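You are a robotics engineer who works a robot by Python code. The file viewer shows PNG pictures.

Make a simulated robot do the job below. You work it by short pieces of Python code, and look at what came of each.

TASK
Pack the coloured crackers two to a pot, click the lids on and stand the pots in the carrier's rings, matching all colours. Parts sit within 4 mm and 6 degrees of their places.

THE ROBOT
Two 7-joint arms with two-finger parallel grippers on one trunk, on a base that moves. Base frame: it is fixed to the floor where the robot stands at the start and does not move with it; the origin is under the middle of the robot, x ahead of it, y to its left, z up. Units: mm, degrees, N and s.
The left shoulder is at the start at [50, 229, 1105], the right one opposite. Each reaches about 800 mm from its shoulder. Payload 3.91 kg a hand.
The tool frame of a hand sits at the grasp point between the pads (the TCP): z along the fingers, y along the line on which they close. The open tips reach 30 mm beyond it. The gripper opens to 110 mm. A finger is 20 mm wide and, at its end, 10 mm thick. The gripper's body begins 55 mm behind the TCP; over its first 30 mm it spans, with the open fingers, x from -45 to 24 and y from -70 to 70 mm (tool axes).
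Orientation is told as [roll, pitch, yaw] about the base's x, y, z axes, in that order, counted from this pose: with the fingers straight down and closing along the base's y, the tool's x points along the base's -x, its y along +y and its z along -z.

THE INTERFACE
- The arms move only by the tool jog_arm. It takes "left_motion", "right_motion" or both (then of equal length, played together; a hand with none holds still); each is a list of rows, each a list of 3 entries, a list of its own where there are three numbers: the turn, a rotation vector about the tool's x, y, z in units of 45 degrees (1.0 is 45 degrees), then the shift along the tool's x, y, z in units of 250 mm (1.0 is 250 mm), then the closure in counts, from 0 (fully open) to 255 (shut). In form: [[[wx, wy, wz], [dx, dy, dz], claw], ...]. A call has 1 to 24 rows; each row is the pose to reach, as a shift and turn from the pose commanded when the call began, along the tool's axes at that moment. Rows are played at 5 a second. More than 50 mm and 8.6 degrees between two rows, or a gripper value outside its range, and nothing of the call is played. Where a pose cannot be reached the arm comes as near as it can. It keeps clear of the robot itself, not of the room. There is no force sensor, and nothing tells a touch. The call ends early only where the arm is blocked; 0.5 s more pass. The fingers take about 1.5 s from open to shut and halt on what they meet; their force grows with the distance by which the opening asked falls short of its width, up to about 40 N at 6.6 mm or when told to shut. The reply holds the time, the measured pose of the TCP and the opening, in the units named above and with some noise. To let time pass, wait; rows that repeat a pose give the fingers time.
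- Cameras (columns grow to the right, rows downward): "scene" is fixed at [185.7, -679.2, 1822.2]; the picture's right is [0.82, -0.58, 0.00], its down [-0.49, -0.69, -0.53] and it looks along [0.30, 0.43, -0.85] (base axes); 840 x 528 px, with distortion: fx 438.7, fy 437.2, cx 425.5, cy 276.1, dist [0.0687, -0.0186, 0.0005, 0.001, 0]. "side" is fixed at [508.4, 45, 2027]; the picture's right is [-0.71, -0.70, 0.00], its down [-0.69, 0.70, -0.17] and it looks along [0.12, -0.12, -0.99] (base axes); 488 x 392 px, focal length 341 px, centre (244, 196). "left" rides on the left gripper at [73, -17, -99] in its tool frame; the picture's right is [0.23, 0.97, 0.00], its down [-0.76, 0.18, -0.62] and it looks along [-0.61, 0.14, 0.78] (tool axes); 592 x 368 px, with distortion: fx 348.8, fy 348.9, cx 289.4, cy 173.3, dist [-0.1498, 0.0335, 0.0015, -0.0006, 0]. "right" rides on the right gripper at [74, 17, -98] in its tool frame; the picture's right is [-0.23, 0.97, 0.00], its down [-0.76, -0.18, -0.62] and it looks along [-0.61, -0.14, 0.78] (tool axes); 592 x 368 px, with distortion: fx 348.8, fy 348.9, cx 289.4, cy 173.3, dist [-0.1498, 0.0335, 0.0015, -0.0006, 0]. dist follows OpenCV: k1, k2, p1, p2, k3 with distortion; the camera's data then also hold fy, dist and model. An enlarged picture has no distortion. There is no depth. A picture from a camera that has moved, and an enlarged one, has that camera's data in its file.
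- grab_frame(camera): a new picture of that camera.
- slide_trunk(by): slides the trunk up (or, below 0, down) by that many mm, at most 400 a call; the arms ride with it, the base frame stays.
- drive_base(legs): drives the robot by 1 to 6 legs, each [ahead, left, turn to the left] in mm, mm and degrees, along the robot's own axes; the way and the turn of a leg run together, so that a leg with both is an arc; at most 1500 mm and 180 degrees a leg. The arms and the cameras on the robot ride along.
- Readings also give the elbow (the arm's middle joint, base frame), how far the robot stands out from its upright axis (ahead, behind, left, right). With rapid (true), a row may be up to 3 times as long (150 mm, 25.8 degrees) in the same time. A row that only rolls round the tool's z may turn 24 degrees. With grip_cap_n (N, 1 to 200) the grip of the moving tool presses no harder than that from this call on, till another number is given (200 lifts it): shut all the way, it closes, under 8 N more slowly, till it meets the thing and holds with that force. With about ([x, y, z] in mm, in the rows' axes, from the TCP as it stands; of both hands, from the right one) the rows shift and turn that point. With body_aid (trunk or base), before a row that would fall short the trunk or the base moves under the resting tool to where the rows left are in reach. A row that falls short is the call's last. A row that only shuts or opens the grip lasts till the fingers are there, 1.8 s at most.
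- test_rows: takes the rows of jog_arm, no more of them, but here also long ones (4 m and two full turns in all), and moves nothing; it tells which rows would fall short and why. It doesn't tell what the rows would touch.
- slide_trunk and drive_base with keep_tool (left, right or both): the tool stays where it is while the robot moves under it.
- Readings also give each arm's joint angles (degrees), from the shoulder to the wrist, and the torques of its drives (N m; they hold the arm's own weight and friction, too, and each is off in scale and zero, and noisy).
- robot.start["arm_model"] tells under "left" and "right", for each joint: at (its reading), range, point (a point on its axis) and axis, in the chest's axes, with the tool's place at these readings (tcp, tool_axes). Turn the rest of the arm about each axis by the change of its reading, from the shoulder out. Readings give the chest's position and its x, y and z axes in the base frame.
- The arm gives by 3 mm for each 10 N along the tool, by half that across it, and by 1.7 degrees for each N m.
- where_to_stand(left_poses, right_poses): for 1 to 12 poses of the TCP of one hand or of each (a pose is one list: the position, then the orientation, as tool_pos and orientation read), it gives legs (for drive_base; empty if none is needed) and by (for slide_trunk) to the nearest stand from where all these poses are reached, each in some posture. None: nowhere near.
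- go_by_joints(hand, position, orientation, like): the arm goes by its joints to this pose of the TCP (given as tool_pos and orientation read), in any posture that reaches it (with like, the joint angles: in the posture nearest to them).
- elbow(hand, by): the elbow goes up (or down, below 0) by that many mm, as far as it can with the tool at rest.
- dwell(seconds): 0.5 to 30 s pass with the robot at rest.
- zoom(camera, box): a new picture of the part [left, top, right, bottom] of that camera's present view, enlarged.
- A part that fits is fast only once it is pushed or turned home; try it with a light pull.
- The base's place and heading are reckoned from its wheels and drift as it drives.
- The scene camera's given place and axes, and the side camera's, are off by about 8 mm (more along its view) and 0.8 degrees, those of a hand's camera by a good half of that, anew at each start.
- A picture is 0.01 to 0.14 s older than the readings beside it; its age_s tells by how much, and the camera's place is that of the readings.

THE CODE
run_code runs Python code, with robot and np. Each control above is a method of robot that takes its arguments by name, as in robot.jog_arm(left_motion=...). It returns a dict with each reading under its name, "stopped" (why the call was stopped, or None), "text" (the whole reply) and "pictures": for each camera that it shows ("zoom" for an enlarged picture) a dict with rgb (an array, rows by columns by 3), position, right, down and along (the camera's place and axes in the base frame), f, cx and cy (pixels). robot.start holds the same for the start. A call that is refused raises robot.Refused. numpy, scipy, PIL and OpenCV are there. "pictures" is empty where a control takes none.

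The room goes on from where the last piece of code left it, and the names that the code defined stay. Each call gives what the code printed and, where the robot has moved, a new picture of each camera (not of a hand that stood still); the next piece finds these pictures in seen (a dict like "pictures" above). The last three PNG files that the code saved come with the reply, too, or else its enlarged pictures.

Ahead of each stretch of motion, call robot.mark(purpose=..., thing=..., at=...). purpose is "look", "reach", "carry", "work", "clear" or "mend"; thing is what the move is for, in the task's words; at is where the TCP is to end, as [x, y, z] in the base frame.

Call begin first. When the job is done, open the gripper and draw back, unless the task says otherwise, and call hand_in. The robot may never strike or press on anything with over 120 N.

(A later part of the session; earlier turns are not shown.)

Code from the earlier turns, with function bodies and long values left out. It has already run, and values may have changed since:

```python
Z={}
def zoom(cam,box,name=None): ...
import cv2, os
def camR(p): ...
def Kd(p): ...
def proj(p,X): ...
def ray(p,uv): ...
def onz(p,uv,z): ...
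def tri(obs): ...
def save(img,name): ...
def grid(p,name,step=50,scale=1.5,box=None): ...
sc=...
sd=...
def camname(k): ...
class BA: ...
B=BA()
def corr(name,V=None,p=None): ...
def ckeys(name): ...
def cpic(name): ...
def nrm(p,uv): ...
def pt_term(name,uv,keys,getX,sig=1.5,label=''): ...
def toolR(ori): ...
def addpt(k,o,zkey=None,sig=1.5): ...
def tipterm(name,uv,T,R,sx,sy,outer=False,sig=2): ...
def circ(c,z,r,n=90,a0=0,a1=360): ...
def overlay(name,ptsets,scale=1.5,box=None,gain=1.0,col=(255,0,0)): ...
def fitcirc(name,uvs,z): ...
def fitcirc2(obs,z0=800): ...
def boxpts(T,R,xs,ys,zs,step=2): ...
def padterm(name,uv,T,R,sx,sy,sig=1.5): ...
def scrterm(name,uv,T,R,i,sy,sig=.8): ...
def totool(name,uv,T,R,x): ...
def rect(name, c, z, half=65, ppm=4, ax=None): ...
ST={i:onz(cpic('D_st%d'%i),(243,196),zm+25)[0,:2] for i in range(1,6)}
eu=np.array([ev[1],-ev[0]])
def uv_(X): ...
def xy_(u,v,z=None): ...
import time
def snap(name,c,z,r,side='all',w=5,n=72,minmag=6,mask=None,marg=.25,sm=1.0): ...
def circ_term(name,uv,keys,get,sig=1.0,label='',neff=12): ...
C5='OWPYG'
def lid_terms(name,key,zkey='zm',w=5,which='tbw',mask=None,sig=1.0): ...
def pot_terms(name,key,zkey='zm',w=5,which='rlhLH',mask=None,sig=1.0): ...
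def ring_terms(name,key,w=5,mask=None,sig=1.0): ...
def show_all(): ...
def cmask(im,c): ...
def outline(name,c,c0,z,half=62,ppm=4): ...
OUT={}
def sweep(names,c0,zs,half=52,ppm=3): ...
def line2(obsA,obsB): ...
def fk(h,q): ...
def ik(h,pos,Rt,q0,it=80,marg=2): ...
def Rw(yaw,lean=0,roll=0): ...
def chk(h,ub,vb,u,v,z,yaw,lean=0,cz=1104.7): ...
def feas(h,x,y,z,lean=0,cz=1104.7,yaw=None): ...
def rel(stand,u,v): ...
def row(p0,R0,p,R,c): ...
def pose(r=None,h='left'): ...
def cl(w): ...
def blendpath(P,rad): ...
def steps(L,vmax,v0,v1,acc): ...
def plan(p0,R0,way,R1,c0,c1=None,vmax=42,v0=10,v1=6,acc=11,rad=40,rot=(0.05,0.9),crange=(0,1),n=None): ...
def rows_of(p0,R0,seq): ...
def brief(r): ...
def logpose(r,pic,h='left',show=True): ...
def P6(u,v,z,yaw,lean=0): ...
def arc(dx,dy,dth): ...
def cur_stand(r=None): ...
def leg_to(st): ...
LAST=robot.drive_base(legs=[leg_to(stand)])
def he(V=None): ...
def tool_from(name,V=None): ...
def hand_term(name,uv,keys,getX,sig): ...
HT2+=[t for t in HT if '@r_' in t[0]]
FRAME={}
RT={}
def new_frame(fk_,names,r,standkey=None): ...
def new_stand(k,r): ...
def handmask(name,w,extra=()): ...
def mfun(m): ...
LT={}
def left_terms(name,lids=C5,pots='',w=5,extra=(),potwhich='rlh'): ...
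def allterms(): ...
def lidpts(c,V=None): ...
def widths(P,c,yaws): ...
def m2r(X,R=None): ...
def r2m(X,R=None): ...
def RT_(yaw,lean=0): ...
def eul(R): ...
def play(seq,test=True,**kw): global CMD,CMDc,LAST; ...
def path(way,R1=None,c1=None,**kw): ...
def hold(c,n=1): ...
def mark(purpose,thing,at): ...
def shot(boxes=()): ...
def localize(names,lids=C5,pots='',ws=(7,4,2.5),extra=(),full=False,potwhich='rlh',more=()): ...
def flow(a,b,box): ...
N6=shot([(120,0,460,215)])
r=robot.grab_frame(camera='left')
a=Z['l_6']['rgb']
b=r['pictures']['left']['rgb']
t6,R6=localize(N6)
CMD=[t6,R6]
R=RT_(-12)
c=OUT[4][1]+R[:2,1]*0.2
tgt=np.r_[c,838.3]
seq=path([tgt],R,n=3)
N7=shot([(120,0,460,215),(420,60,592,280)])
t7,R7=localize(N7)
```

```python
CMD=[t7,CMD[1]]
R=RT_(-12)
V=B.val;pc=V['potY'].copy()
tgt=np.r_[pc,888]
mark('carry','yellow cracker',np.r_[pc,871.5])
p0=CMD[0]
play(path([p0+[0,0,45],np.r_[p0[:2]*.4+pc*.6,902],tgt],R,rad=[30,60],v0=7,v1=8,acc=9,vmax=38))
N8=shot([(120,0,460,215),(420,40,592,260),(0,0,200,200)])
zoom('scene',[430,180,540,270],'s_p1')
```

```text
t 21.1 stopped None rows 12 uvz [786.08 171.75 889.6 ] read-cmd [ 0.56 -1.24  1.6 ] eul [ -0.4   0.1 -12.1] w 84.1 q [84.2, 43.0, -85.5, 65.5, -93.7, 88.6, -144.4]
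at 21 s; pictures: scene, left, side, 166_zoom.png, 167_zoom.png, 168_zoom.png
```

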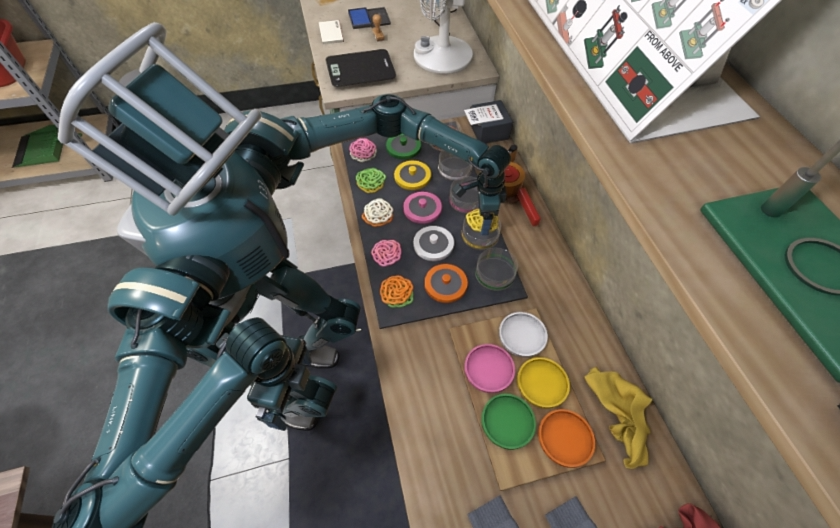

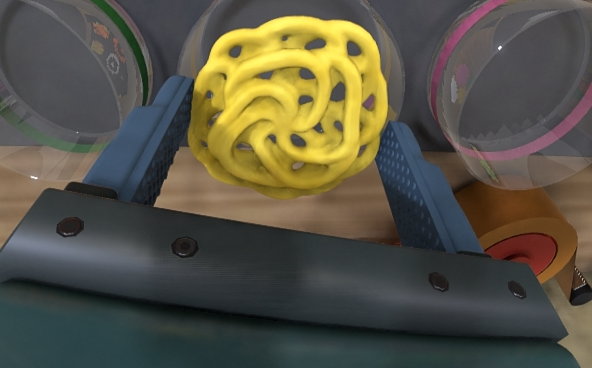

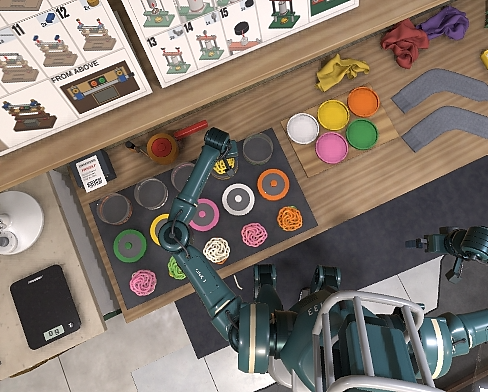

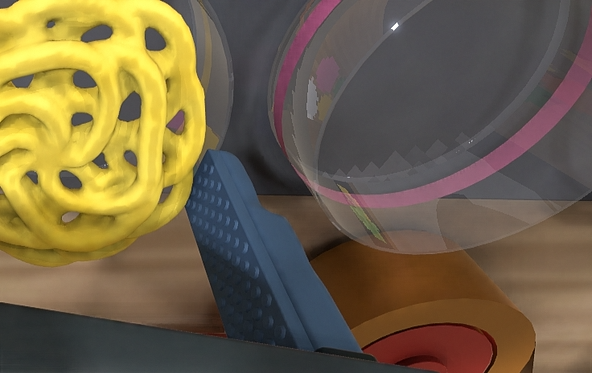

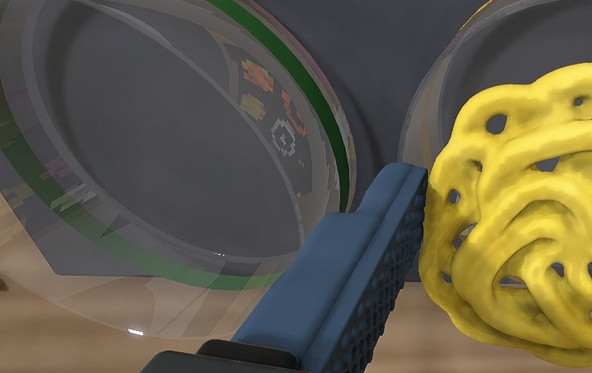

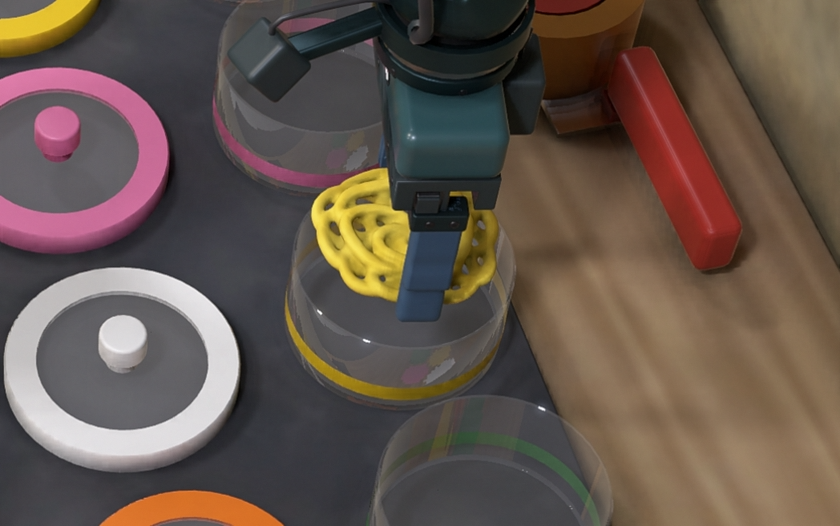

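```python
CR=[circ([0,0],z,50,24) for z in (17,36)];CR=[np.vstack(CR)]
def potpts(c,V=None):
    V=V or B.val;P=V['potS'];z=V['zm'][0];k='pot'+c;return [circ(V[k],z+P[0],P[1],72),circ(V[k],z+P[2],P[4],72),circ(V[k],z+P[3],P[4],72)]
t8,R8=localize(N8,lids='',pots='PG',extra=CR,potwhich='rlhLH',full=True)
for k in ['he','A','zm','potS']: print(k,B.val[k],B.sd[k])
print('rim',B.val['zm']+B.val['potS'][0])
save(np.hstack([overlay(n,sum([potpts(c) for c in 'PYG'],[]),1.6,gain=1.5) for n in N8[2:]]),'a.png')
save(overlay(N8[1],sum([potpts(c) for c in 'PYG'],[]),2,gain=1.5),'b.png')
```

```text
located [785.09 172.46 888.95] minus cmd (u,v,z) [-0.01 -0.23  0.95] eul [ -0.42   0.13 -12.09] f [-0.44  0.65  0.6   0.04 -0.    0.02] sd [0.48 0.44 0.37]
   [('potPl@l_8a', 14, 0.7), ('potPh@l_8a', 13, 0.2), ('potGl@l_8a', 10, 0.2), ('potGh@l_8a', 8, 0.3), ('potPr@l_8b', 14, 0.2), ('potPl@l_8b', 12, 0.7), ('potPh@l_8b', 14, 0.2), ('potPL@l_8b', 24, 0.1), ('potPH@l_8b', 20, 0.2), ('potGr@l_8c', 6, 0.1), ('potGl@l_8c', 14, 0.3), ('potGh@l_8c', 14, 0.2), ('potGL@l_8c', 22, 0.2), ('potGH@l_8c', 18, 0.6)]
he [  0.44  -4.58 126.38   0.55  -0.2   -0.05] [0.11 0.33 0.79 0.07 0.06 0.06]
A [-2.77 -1.19 -0.01  0.    0.    0.51] [0.66 0.9  0.05 0.01 0.01 0.07]
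zm [785.06] [1.27]
potS [54.16 54.63 13.03 23.05 55.17] [0.93 0.14 0.92 0.92 0.09]
rim [839.22]
at 21 s; pictures: a.png, b.png
```

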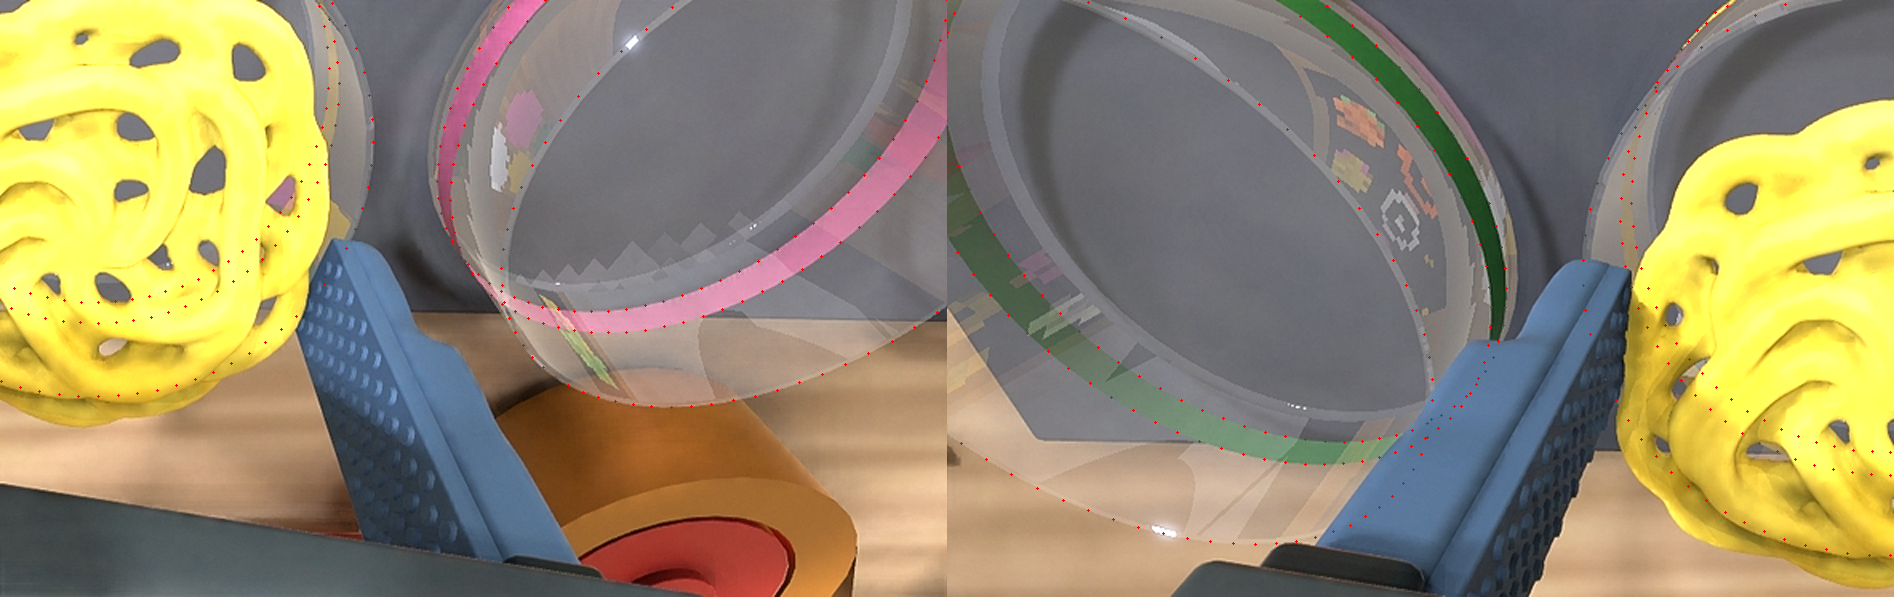

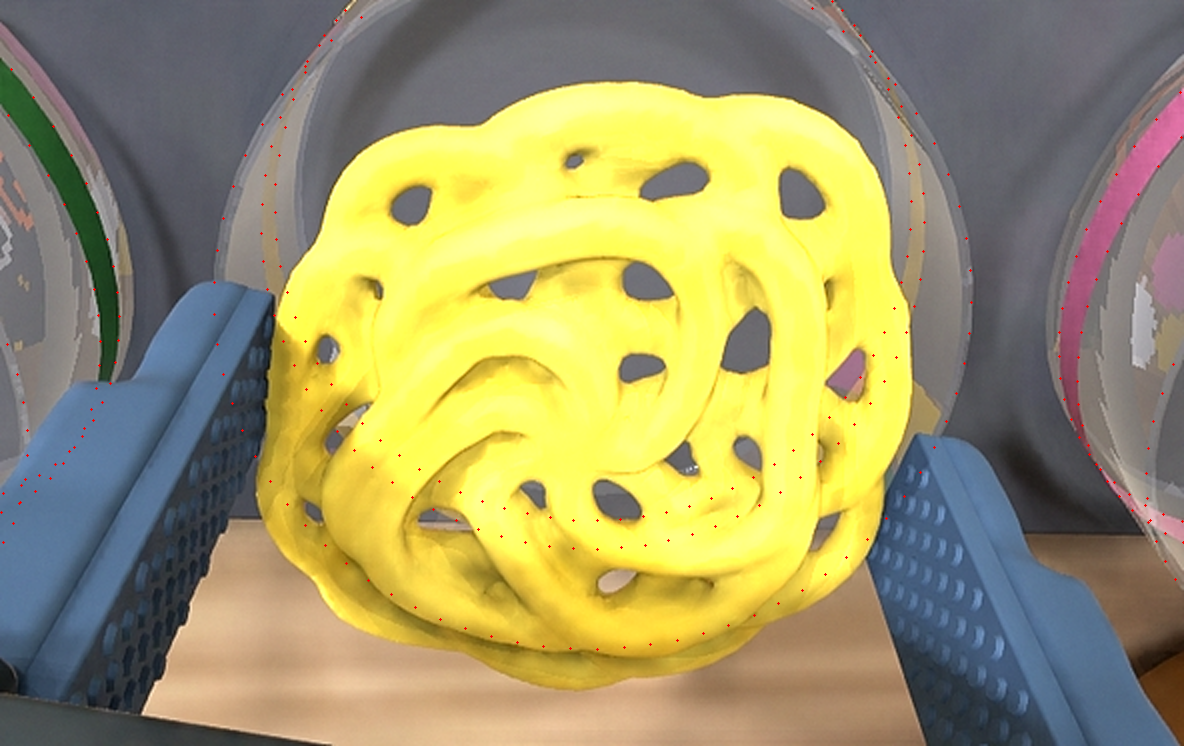

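```python
CMD=[t8,CMD[1]]
RIM=lambda:float(B.val['zm'][0]+B.val['potS'][0])
tgt=np.r_[B.val['potY']+[0,0],RIM()+31.3]
seq=path([tgt],n=3)
play(seq+[(seq[-1][0],seq[-1][1],cl(92))])
N9=shot([(120,0,460,215),(420,40,592,260),(0,0,200,200)])
zoom('scene',[430,180,540,270],'s_p2')
t9,R9=localize(N9,lids='',pots='PG',potwhich='rlhLH')
zoom('side',[213,203,294,268],'D_st4b')
```

```text
t 22.2 stopped None rows 4 uvz [786.07 172.95 870.19] read-cmd [ 0.41  0.59 -0.33] eul [ -0.3    0.1  -12.17] w 92.0 q [82.5, 42.5, -85.9, 64.7, -94.3, 86.7, -144.8]
located [785.97 172.18 871.51] minus cmd (u,v,z) [ 0.06 -0.07  0.99] eul [ -0.32   0.06 -12.09] f [-0.94 -0.12  1.34 -0.06  0.03 -0.06] sd [0.15 0.11 0.09]
   [('potPl@l_9a', 12, 0.7), ('potPh@l_9a', 11, 0.2), ('potGl@l_9a', 6, 0.2), ('potGh@l_9a', 4, 0.3), ('potPr@l_9b', 11, 0.3), ('potPl@l_9b', 14, 0.6), ('potPh@l_9b', 15, 0.2), ('potPL@l_9b', 17, 0.1), ('potPH@l_9b', 16, 0.1), ('potGr@l_9c', 4, 0.2), ('potGl@l_9c', 13, 0.3), ('potGh@l_9c', 12, 0.3), ('potGL@l_9c', 15, 0.4), ('potGH@l_9c', 13, 0.2)]
at 22 s; pictures: scene, left, side, 175_zoom.png, 176_zoom.png, 177_zoom.png
```

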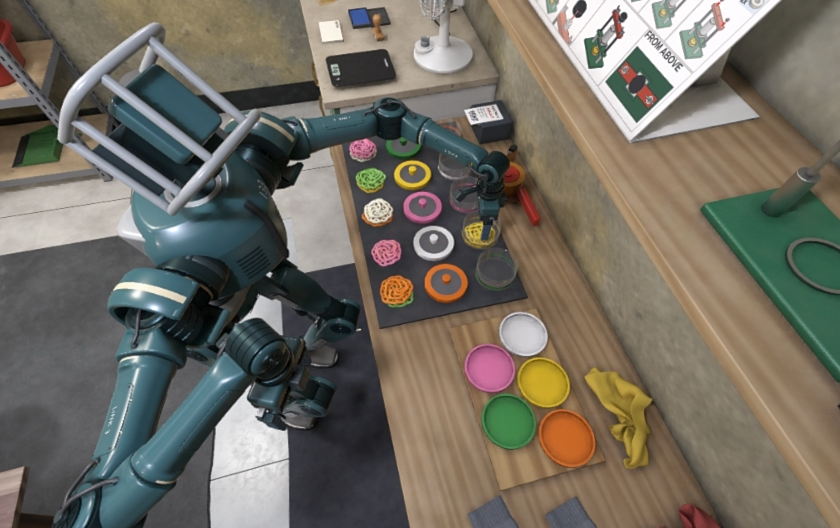

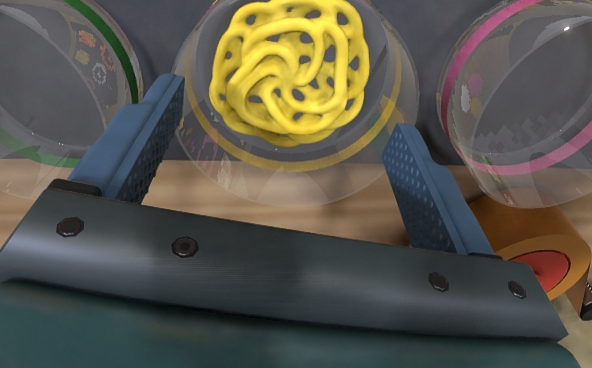

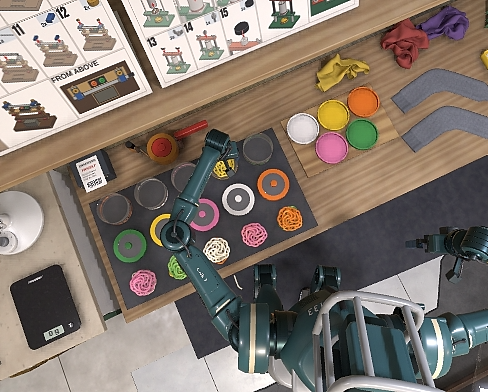

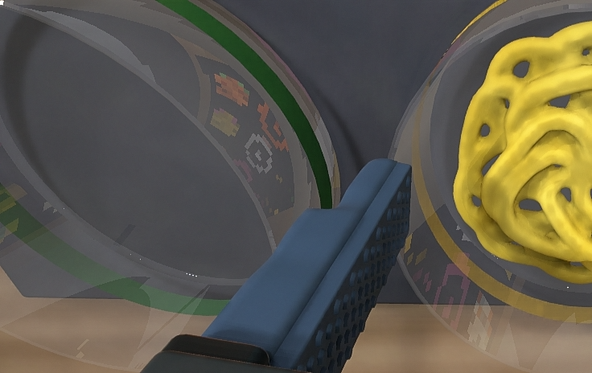

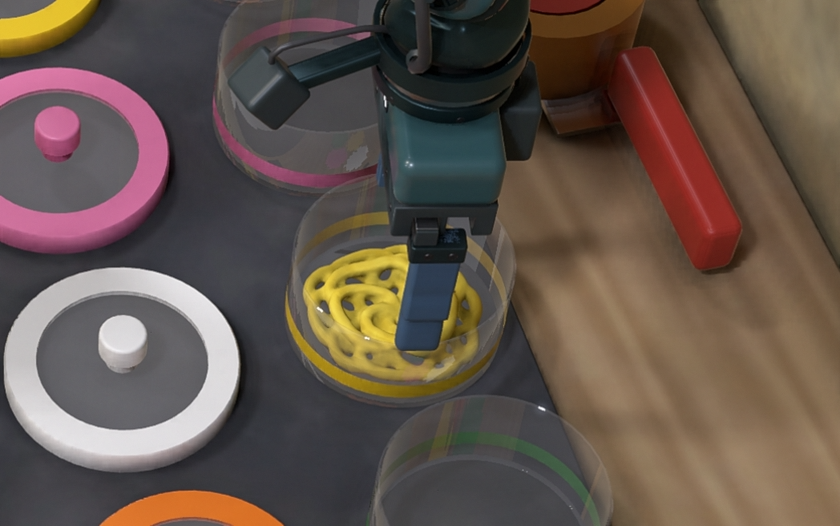

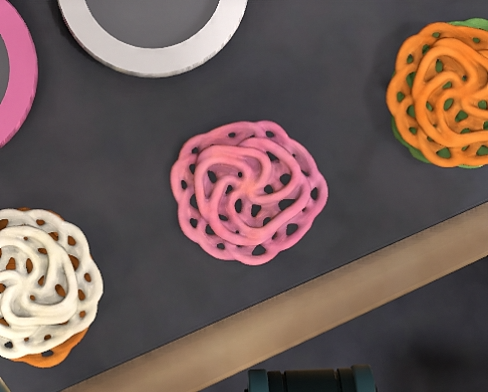

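```python
ZR={1:811.3,0:793.8}   # rim heights of upper and lower crackers
def grasp_for(name,c,c0,level,nom,span=25):
    P,cen,A=outline(name,c,c0,ZR[level]+1)
    hull=cv2.convexHull(P.astype(np.float32))[:,0].astype(float)
    Hd=np.vstack([np.linspace(a,b,20) for a,b in zip(hull,np.roll(hull,-1,0))])
    ws=widths(Hd,cen,np.arange(nom-span,nom+span+1,2))
    yaw,w,o=min(ws,key=lambda x:x[1]+.06*abs(x[0]-nom))
    R=RT_(yaw);print(c,'centre',uv_(cen)[0],'eq r',round(np.sqrt(A/np.pi),1),'yaw',yaw,'width',w,'off',o,[x[1] for x in ws[::2]])
    return dict(c=c,cen=cen,R=R,yaw=yaw,w=w,pos=np.r_[cen+R[:2,1]*o,ZR[level]-3.2+30],off=o)
CN={'O':'orange','W':'white','P':'pink','Y':'yellow','G':'green'}
def pick(g):
    p0=CMD[0];tg=g['pos'];mark('reach',CN[g['c']]+' cracker',tg)
    way=[p0+[0,0,22],np.r_[tg[:2],tg[2]+48],tg]
    seq=path(way,g['R'],cl(g['w']+13),rad=[20,32],v0=10,v1=4,acc=10,vmax=45,rot=(.1,.75),crange=(0,.5))
    play(seq+[(seq[-1][0],seq[-1][1],255)],grip_cap_n=5)
    print('expected width',g['w'])
    names=shot([(120,0,460,215),(420,60,592,280),(0,40,200,240)])
    t,R=localize(names,extra=CR);CMD[0]=t
    save(Z[names[1]]['rgb'],'a.png')
    return names
CMD=[t9,CMD[1]]
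g=grasp_for('D_st4b','P',ST[4],0,-15)
N=pick(g)
```

```text
P centre [501.32 168.45] eq r 40.7 yaw 4 width 89.4 off 2.9 [90.6, 90.7, 91.2, 91.2, 90.8, 91.1, 91.0, 91.2, 91.0, 90.5, 89.9, 89.4, 89.3]
t 26.7 stopped None rows 13 uvz [499.73 171.89 819.89] read-cmd [-1.09  1.03 -0.71] eul [0.   0.2  4.03] w 87.5 q [73.2, 59.3, -93.8, 131.9, -108.6, 82.3, -76.7]
expected width 89.4
located [500.37 171.34 820.69] minus cmd (u,v,z) [-0.75 -0.    0.09] eul [-0.    0.01  4.07] f [-0.42 -0.48  0.95 -0.01  0.05 -0.05] sd [0.33 0.47 0.33]
   [('lidOb@l_10c', 5, 0.2), ('lidOw@l_10c', 8, 0.4)]
at 27 s; pictures: scene, left, side, a.png
```

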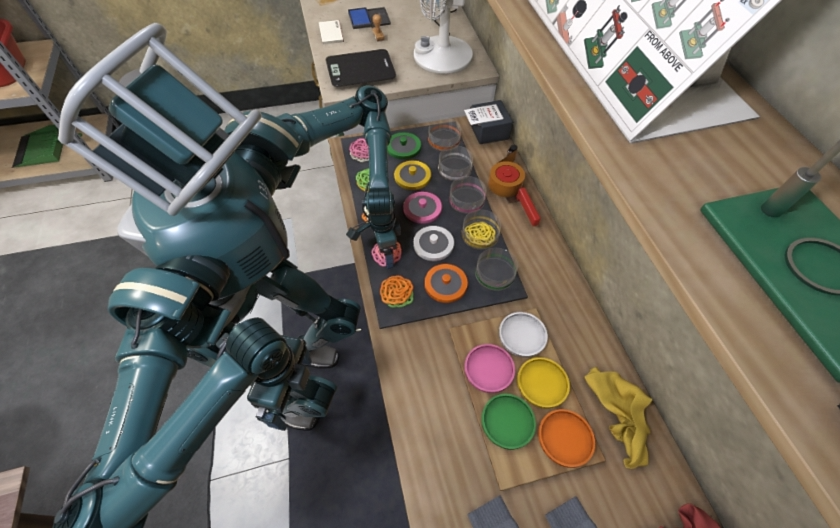

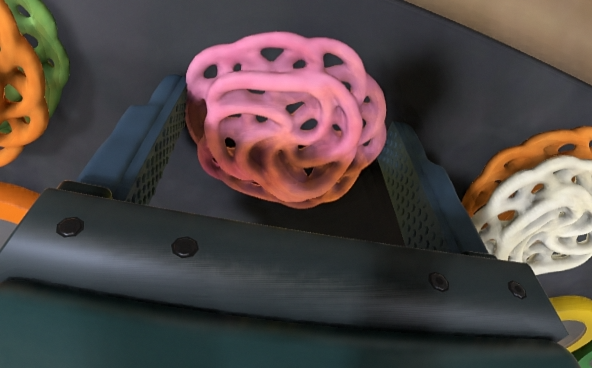

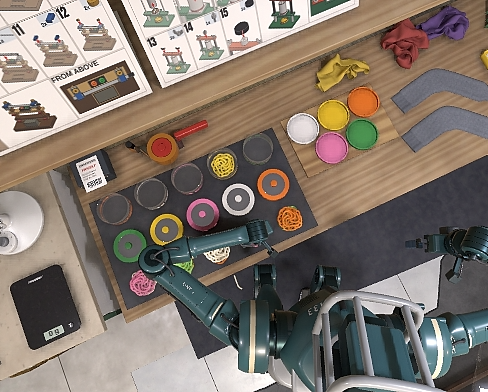

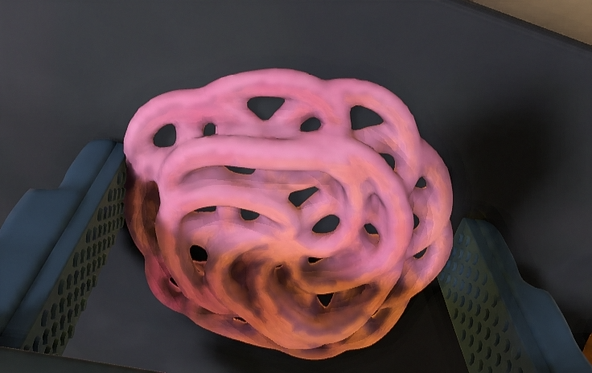

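```python
zoom('scene',[345,215,425,285],'s_g4')
im=rect('D_st4b',ST[4],795,62,4,eu);m=cmask(im,'P')
save(np.hstack([im,np.repeat(m[...,None]*255,3,2),rect(N[1],ST[4],794,62,4,eu),rect('s_g4',ST[4],794,62,4,eu)]),'a.png')
save(Z['s_g4']['rgb'],'b.png')
print(uv_(ST[4]))
```

```text
[[500.65 174.93]]
at 27 s; pictures: a.png, b.png
```

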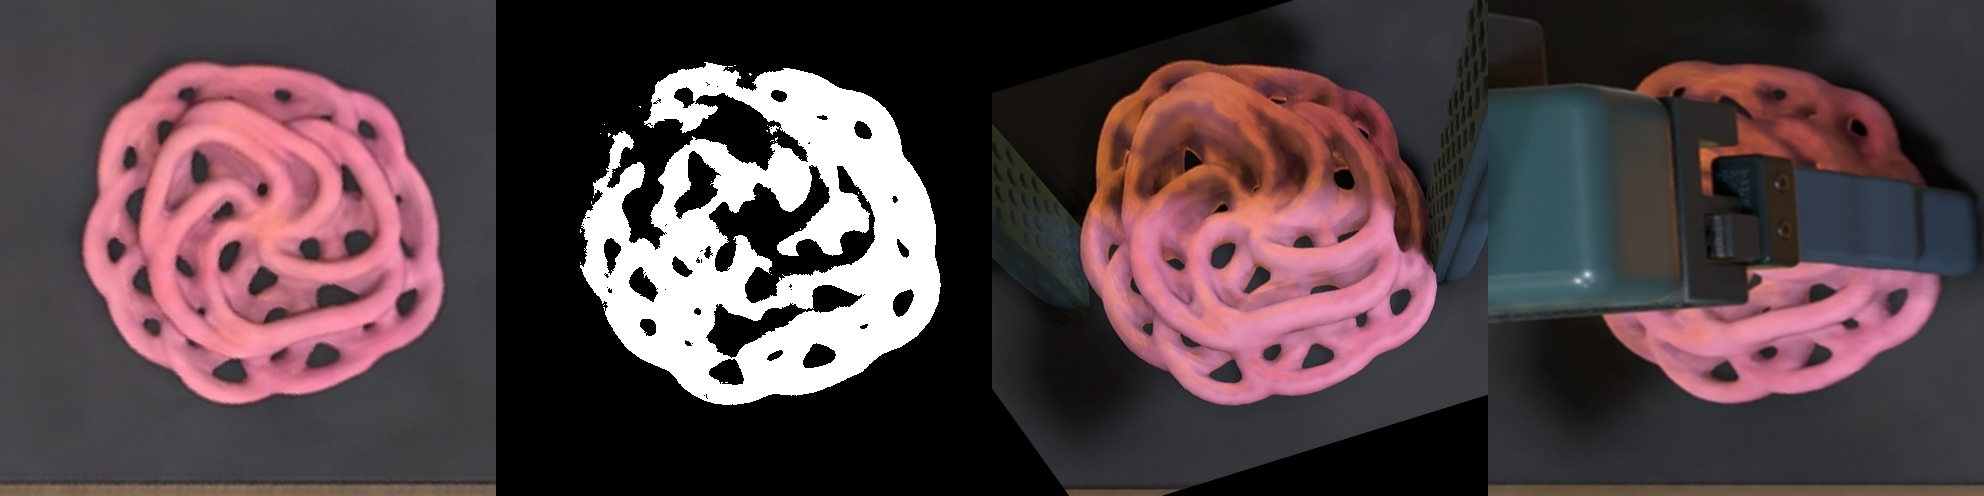

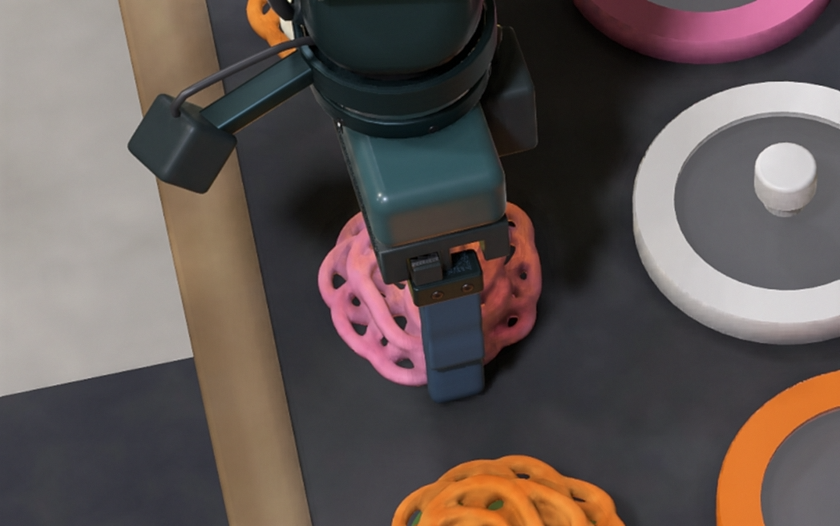

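```python
def outline_any(name,c0,z,half=62,ppm=4,rmax=56):
    im=rect(name,c0,z,half,ppm);h=cv2.cvtColor(im,cv2.COLOR_RGB2HSV).astype(int)
    bg=np.median(h[...,2][:30,:30]);m=((h[...,2]>125)|((h[...,1]>100)&(h[...,2]>60)&((h[...,0]<85)|(h[...,0]>140)))).astype(np.uint8)
    g=(np.arange(m.shape[0])+.5)/ppm-half;m[np.hypot(g[:,None],g[None])>rmax]=0
    m=cv2.morphologyEx(m,cv2.MORPH_OPEN,np.ones((3,3),np.uint8))
    cs,_=cv2.findContours(m,cv2.RETR_EXTERNAL,cv2.CHAIN_APPROX_NONE);cn=max(cs,key=cv2.contourArea)[:,0]
    P=np.c_[c0[0]-((cn[:,1]+.5)/ppm-half),c0[1]-((cn[:,0]+.5)/ppm-half)]
    M=cv2.moments(P.astype(np.float32));return P,np.array([M['m10'],M['m01']])/M['m00'],abs(M['m00'])
def grasp_for(name,c,c0,level,nom,span=25):
    P,cen,A=outline(name,c,c0,ZR[1]+1) if level else outline_any(name,c0,ZR[0]+1)
    assert 42.6<np.sqrt(A/np.pi)<44.6,np.sqrt(A/np.pi)
    hull=cv2.convexHull(P.astype(np.float32))[:,0].astype(float)
    Hd=np.vstack([np.linspace(a,b,20) for a,b in zip(hull,np.roll(hull,-1,0))])
    ws=widths(Hd,cen,np.arange(nom-span,nom+span+1,2))
    yaw,w,o=min(ws,key=lambda x:x[1]+.06*abs(x[0]-nom))
    R=RT_(yaw);print(c,'centre',uv_(cen)[0],'eq r',round(np.sqrt(A/np.pi),1),'yaw',yaw,'width',w,'off',o,[x[1] for x in ws[::2]])
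    return dict(c=c,cen=cen,R=R,yaw=yaw,w=w,pos=np.r_[cen+R[:2,1]*o,ZR[level]-3.2+30],off=o)
def inhand(name):
    t,R=tool_from(name);P,cen,A=outline_any(name,t[:2],t[2]-26.8)
    o=R.T@np.r_[cen-t[:2],0];print('in hand',o[:2],'eq r',round(np.sqrt(A/np.pi),1));return o
print(uv_(outline_any('D_st4b',ST[4],795)[1]))
def place(c,o,yaw,w,dz=31.0):
    p0=CMD[0];R=RT_(yaw);tg=np.r_[B.val['pot'+c]-(R@o)[:2],RIM()+dz];mark('carry',CN[c]+' cracker',tg)
    d=tg[:2]-p0[:2]
    way=[np.r_[p0[:2],max(p0[2]+35,868)],np.r_[p0[:2]+d*.45,898],np.r_[tg[:2],898],tg]
    seq=path(way,R,rad=[28,60,20],v0=7,v1=3,acc=9,vmax=42,rot=(.15,.8))
    play(seq)
def release(c,w):
    play(hold(cl(w+8)))
    names=shot([(120,0,460,215),(420,40,592,260),(0,0,200,200)])
    i=C5.index(c);t,R=localize(names,lids='',pots=C5[max(0,i-1):i]+C5[i+1:i+2],potwhich='rlhLH');CMD[0]=t
    u,v=sc['pot'+c];zoom('scene',[u-55,v-45,u+55,v+45],'s_tmp')
    save(Z['s_tmp']['rgb'],'a.png');return names
o=inhand(N[1])
place('P',o,2,87.5)
Np=shot([(120,0,460,215),(420,40,592,260),(0,0,200,200)])
localize(Np,lids='',pots='WY',extra=CR,potwhich='rlhLH');inhand(Np[1])
u,v=sc['potP'];save(zoom('scene',[u-55,v-45,u+55,v+45])['rgb'],'a.png')
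```

```text
[[504.82 171.52]]
in hand [-4.74 -0.55] eq r 43.5
t 29.7 stopped None rows 14 uvz [782.27 313.29 870.99] read-cmd [1.29 0.44 0.77] eul [ 0.1  -0.2   2.43] w 87.5 q [82.4, 61.7, -86.9, 72.9, -92.5, 85.5, -141.2]
located [781.17 311.69 872.15] minus cmd (u,v,z) [-0.07 -0.71  1.93] eul [-0.05  0.03  2.14] f [-1.2  -0.1   1.86  0.05  0.23 -0.27] sd [0.14 0.15 0.1 ]
   [('potWl@l_11a', 7, 1.3), ('potWh@l_11a', 6, 1.2), ('potYl@l_11a', 11, 0.5), ('potYh@l_11a', 7, 0.6), ('potWr@l_11b', 15, 1.2), ('potWl@l_11b', 20, 0.8), ('potWh@l_11b', 20, 0.8), ('potWL@l_11b', 23, 0.2), ('potWH@l_11b', 23, 0.4), ('potYr@l_11c', 6, 0.9), ('potYl@l_11c', 13, 0.4), ('potYh@l_11c', 13, 0.7), ('potYL@l_11c', 12, 0.3), ('potYH@l_11c', 11, 0.4)]
in hand [-6.25 -2.26] eq r 44.7
at 30 s; pictures: scene, left, side, a.png
```

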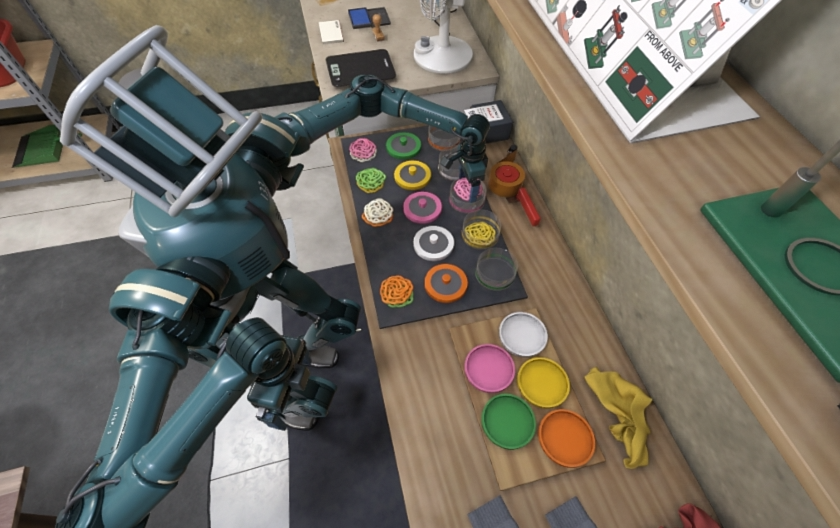

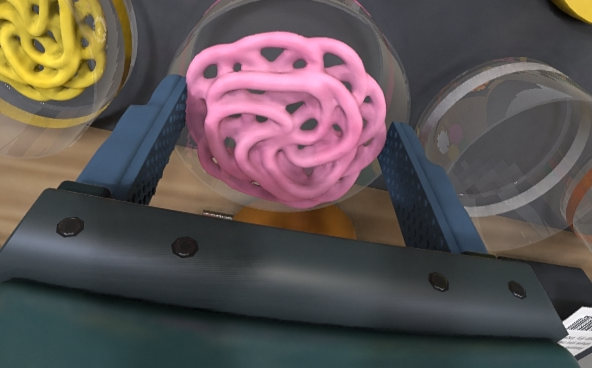

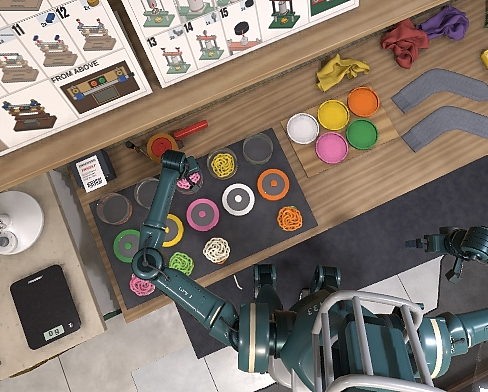

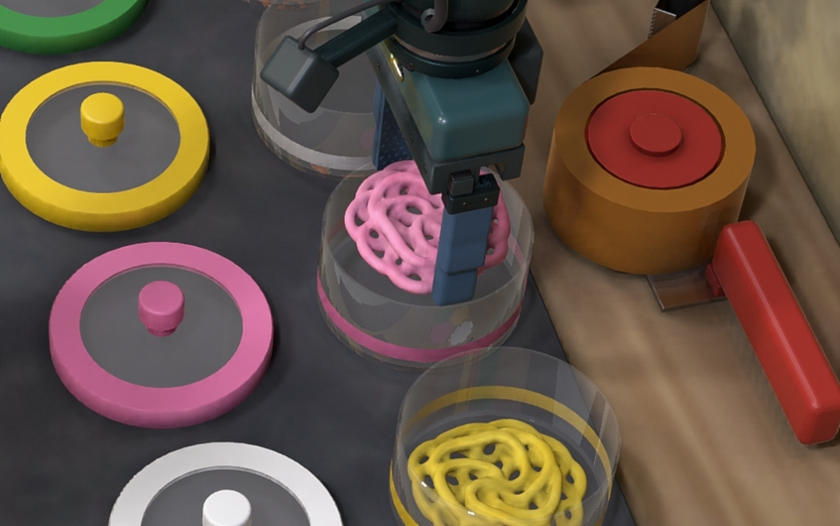

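```python
N=release('P',87.5)
g=grasp_for('D_st1','P',ST[1],1,25)
```

```text
t 30.3 stopped None rows 1 uvz [781.05 313.11 870.99] read-cmd [0.08 0.73 0.77] eul [ 0.   -0.1   1.83] w 95.7 q [82.4, 61.6, -86.8, 73.0, -92.5, 85.4, -141.6]
located [781.04 310.48 872.14] minus cmd (u,v,z) [-0.2  -1.92  1.92] eul [-0.08 -0.04  1.62] f [-0.99 -1.17  0.37  0.05  0.24 -0.23] sd [0.13 0.15 0.09]
   [('potWl@l_12a', 6, 1.4), ('potWh@l_12a', 4, 1.2), ('potYl@l_12a', 11, 0.4), ('potYh@l_12a', 8, 0.5), ('potWr@l_12b', 14, 1.0), ('potWl@l_12b', 19, 0.8), ('potWh@l_12b', 18, 0.7), ('potWL@l_12b', 22, 0.2), ('potWH@l_12b', 22, 0.3), ('potYr@l_12c', 6, 0.9), ('potYl@l_12c', 11, 0.3), ('potYh@l_12c', 11, 0.5), ('potYL@l_12c', 13, 0.3), ('potYH@l_12c', 11, 0.3)]
P centre [506.39 589.58] eq r 43.5 yaw 48 width 89.1 off 0.7 [94.7, 95.1, 95.3, 95.1, 94.5, 93.5, 92.6, 91.4, 91.3, 90.9, 90.2, 89.6, 89.1]
at 30 s; pictures: scene, left, side, a.png
```

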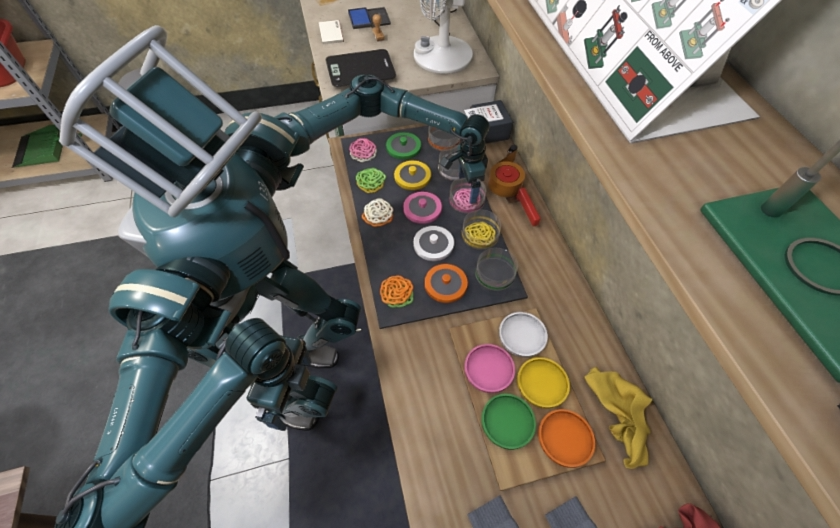

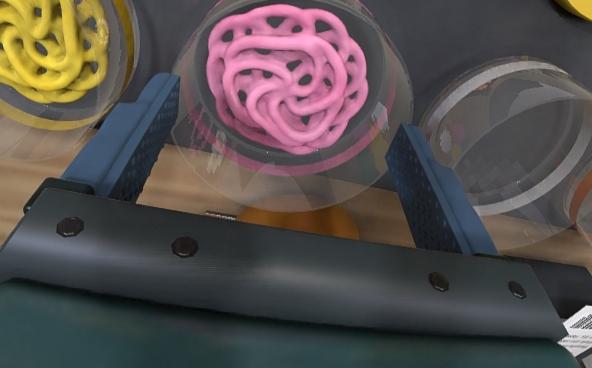

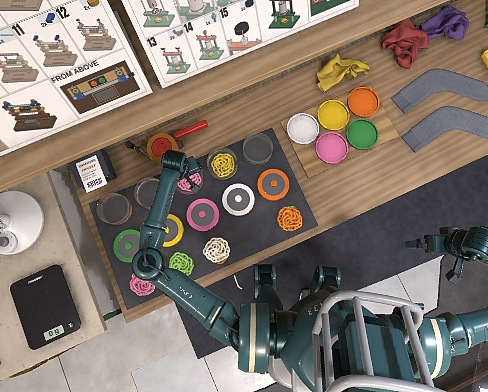

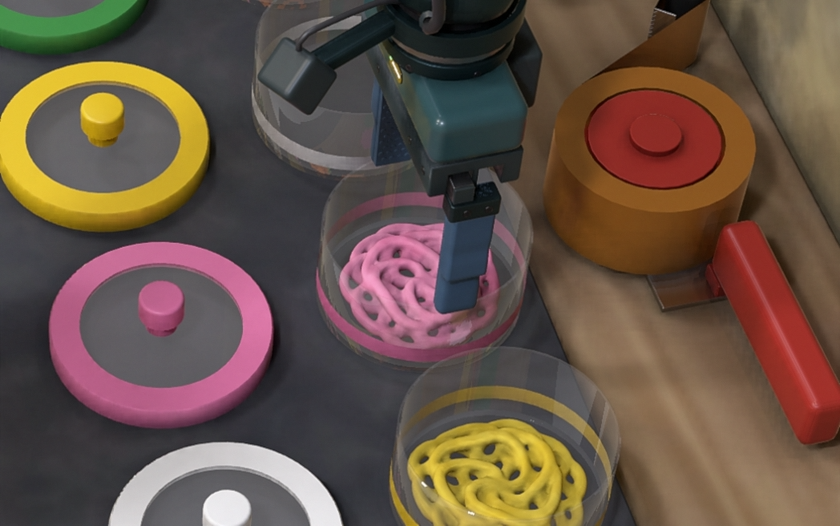

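```python
for k in ('f8','f9','f11','f12'): print(k,FRAME[k]['r']['left_joint torques'],FRAME[k]['r']['chest position'],tool_from(FRAME[k]['names'][0])[0][2])
NS=[0]
def remeasure_pot(c,cams='S',which={'S':'rlhLH','D':'rlH'},mask=None,apply=True,ws=(5,3,2)):
    NS[0]+=1;key='pot'+c;tmp='tmp%d'%NS[0];B.add(tmp,B.val[key]);names=[]
    for n in cams:
        nm='%s_m%d'%(n,NS[0]);u,v=(sc if n=='S' else sd)[key]
        zoom('scene' if n=='S' else 'side',[u-70,v-44,u+70,v+44] if n=='S' else [u-40,v-32,u+41,v+33],nm);names.append(nm)
    for w in ws:
        T=sum([pot_terms(nm,tmp,w=w,which=which[nm[0]],mask=mask) for nm in names],[])
        B.solve(T,iters=5,verbose=False,fixed=[k for k in B.val if k!=tmp])
    print(key,'moved',uv_(B.val[tmp]-B.val[key])[0],[(t[0][-8:],len(t[2](B.val)),round(float(np.median(np.abs(t[2](B.val)))),1)) for t in T])
    return B.val[tmp].copy()
for c in 'GYP': remeasure_pot(c)
# pad corners at other openings
im=np.vstack([np.hstack([Z['l_6a']['rgb'][135:255,120:200],Z['l_6a']['rgb'][195:315,380:460]]),np.hstack([Z['l_8a']['rgb'][125:245,80:160],Z['l_8a']['rgb'][200:320,420:500]])])
grid(np.clip(im*1.6,0,255).astype(np.uint8),'a.png',10,5)
```

```text
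f8 [14.29, 1.61, 6.82, 1.7, 0.3, -0.18, 0.57] [164.8, 66.0, 1109.3] 888.9506942464798
f9 [13.08, 3.06, 6.13, 1.22, 0.22, 0.07, 0.59] [164.6, 66.1, 1109.3] 871.5100429630581
f11 [9.03, 1.94, 5.83, 1.62, 0.74, -0.15, 0.56] [165.1, 65.2, 1105.7] 872.1473671138508
f12 [9.38, 3.07, 5.86, 0.62, 0.34, 0.09, 0.52] [164.8, 65.1, 1105.6] 872.1433023243756
potG moved [-0.05  0.01] [('p1r@S_m1', 28, 0.3), ('p1l@S_m1', 28, 0.1), ('p1h@S_m1', 28, 0.2), ('p1L@S_m1', 28, 0.1), ('p1H@S_m1', 28, 0.1)]
potY moved [0.51 1.44] [('p2r@S_m2', 28, 0.3), ('p2l@S_m2', 28, 0.1), ('p2h@S_m2', 28, 0.2), ('p2L@S_m2', 28, 0.1), ('p2H@S_m2', 28, 0.1)]
potP moved [-0.35  0.18] [('p3r@S_m3', 19, 0.3), ('p3l@S_m3', 28, 0.1), ('p3h@S_m3', 26, 0.2), ('p3L@S_m3', 23, 0.2), ('p3H@S_m3', 23, 0.1)]
at 30 s; pictures: a.png
```

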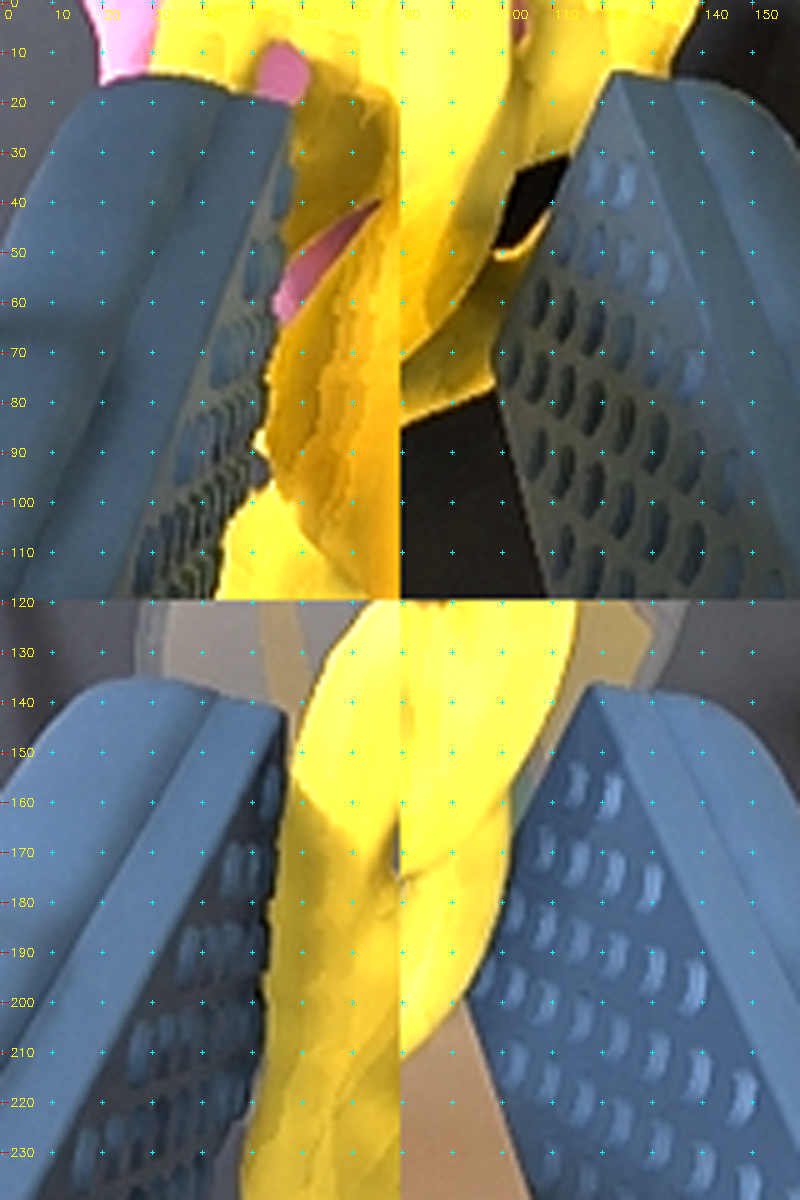

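```python
B.prior['pad']=(np.array([10,55.2,30.]),np.array([.7,1.0,.5]))
def padw(nm,uv,sx,sy,w,sig): return hand_term(nm,uv,['pad'],lambda V:np.array([sx*V['pad'][0],sy*(V['pad'][1]-55+w/2),V['pad'][2]]),sig)
HT3=[padw('l_6a',(178,155.5),1,-1,65.6,.7),padw('l_6a',(422.5,208),1,1,65.6,.7),padw('l_6a',(398,265),-1,1,65.6,1),
padw('l_8a',(137,147),1,-1,84.1,.7),padw('l_8a',(458,215.5),1,1,84.1,.7),padw('l_8a',(432.5,278),-1,1,84.1,1)]
for t in HT3: print(t[2](B.val))
HT2+=HT3
for n in list(LT):
    if n.startswith(('l_11','l_12')): LT[n]=[t for t in LT[n] if not t[0].startswith('potY')]
B.solve(allterms(),iters=6)
for k in ['he','pad','A','zm','potS','lidS']: print(k,B.val[k],B.sd[k])
for t in HT2[:8]+HT3: print(t[2](B.val),end=' ')
print();print('rim',RIM())
for k in FRAME: print(k,B.val[k],RT[k][2](B.val),round(tool_from(FRAME[k]['names'][0])[0][2],1))
# finger tip against the rim, as the scene camera sees it
def fingerbox(name,w):
    t,R=tool_from(name);return [boxpts(t,R,[-10,10],[s*w/2,s*(w/2+10)],[10,30],4) for s in (-1,)]
save(np.hstack([overlay('s_p2',fingerbox('l_9',92)+potpts('Y')[:1],5,box=[370,270,470,380],gain=1.5),overlay('s_tmp',fingerbox('l_12',95.7)+potpts('P')[:1],5,box=[410,230,510,340],gain=1.5),overlay('s_g3',fingerbox('l_7',84.1),5,box=[335,335,435,445],gain=1.5)]),'a.png')
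```

```text
[-3.46 -0.09]
[3.16 0.8 ]
[1.75 1.46]
[1.01 0.52]
[-1.07 -0.01]
[-2.38 -5.59]
iters 4 cost 307.6
he [  0.43  -4.49 125.31   0.55  -0.2   -0.01] [0.08 0.32 0.88 0.05 0.05 0.05]
pad [ 9.56 54.62 29.98] [0.1  0.27 0.48]
A [-2.87 -1.16 -0.   -0.    0.    0.5 ] [0.61 0.87 0.05 0.01 0.01 0.07]
zm [783.68] [1.29]
potS [54.16 54.7  12.96 22.99 55.23] [0.92 0.12 0.92 0.92 0.07]
lidS [15.24 58.41 42.84  1.59] [0.92 0.08 0.06 0.92]
[-0.66  0.22] [-0.15  0.65] [ 0.4  -0.41] [-0.06  0.01] [ 0.35 -0.8 ] [-0.2   0.64] [-0.16 -0.04] [ 0.37 -0.26] [-2.37 -0.24] [2.39 0.53] [1.18 1.36] [1.7  0.23] [-1.48 -0.15] [-2.71 -5.62] 
rim 837.8369001193162
f0 [ 0.11 -0.37  0.51 -0.01 -0.04  0.  ] [-0.71  1.38  0.79  0.11  0.46 -0.43] 1042.1
f2 [ 0.16  0.13 -0.33  0.07 -0.06 -0.  ] [-0.29 -0.22  0.33 -0.64  0.79  0.15] 949.6
f3 [ 0.01  0.04 -0.16  0.01 -0.02  0.05] [-1.1   1.   -0.47  1.3  -0.64 -0.76] 949.8
f4 [ 0.52 -0.44 -0.25 -0.07  0.   -0.02] [ 1.16 -0.17  0.17  0.59 -0.01  0.13] 846.2
f5 [ 0.27  0.35  0.11 -0.    0.01  0.02] [-0.46 -0.6  -0.17  0.15 -0.21 -0.34] 848.3
f6 [ 0.02  0.23 -0.   -0.04 -0.    0.01] [ 0.06  0.72 -0.33  1.16  0.13  0.12] 853.3
f7 [-0.07 -0.37 -0.95  0.01  0.03 -0.02] [-0.33 -0.21 -0.6  -0.45  0.02  0.03] 838.1
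f8 [ 0.1   0.76  0.31  0.05 -0.03  0.04] [ 0.4   1.54 -1.15  0.36  0.42 -0.18] 888.7
f9 [-0.4  -0.01  1.04 -0.06  0.01 -0.05] [ 0.04 -0.33  1.27 -0.04 -0.22  0.93] 871.2
f10 [-0.31 -0.43  0.71 -0.01  0.05 -0.04] [ 0.32 -0.61  0.66 -0.5  -1.69  0.32] 820.4
f11 [-0.1   0.42  0.08  0.05 -0.    0.02] [-0.39  0.07 -0.42 -0.47  0.69 -0.09] 870.7
f12 [ 0.01 -0.41 -1.04  0.01  0.06 -0.01] [ 0.14 -1.53 -0.05 -0.87 -0.76 -0.11] 870.9
at 30 s; pictures: a.png
```

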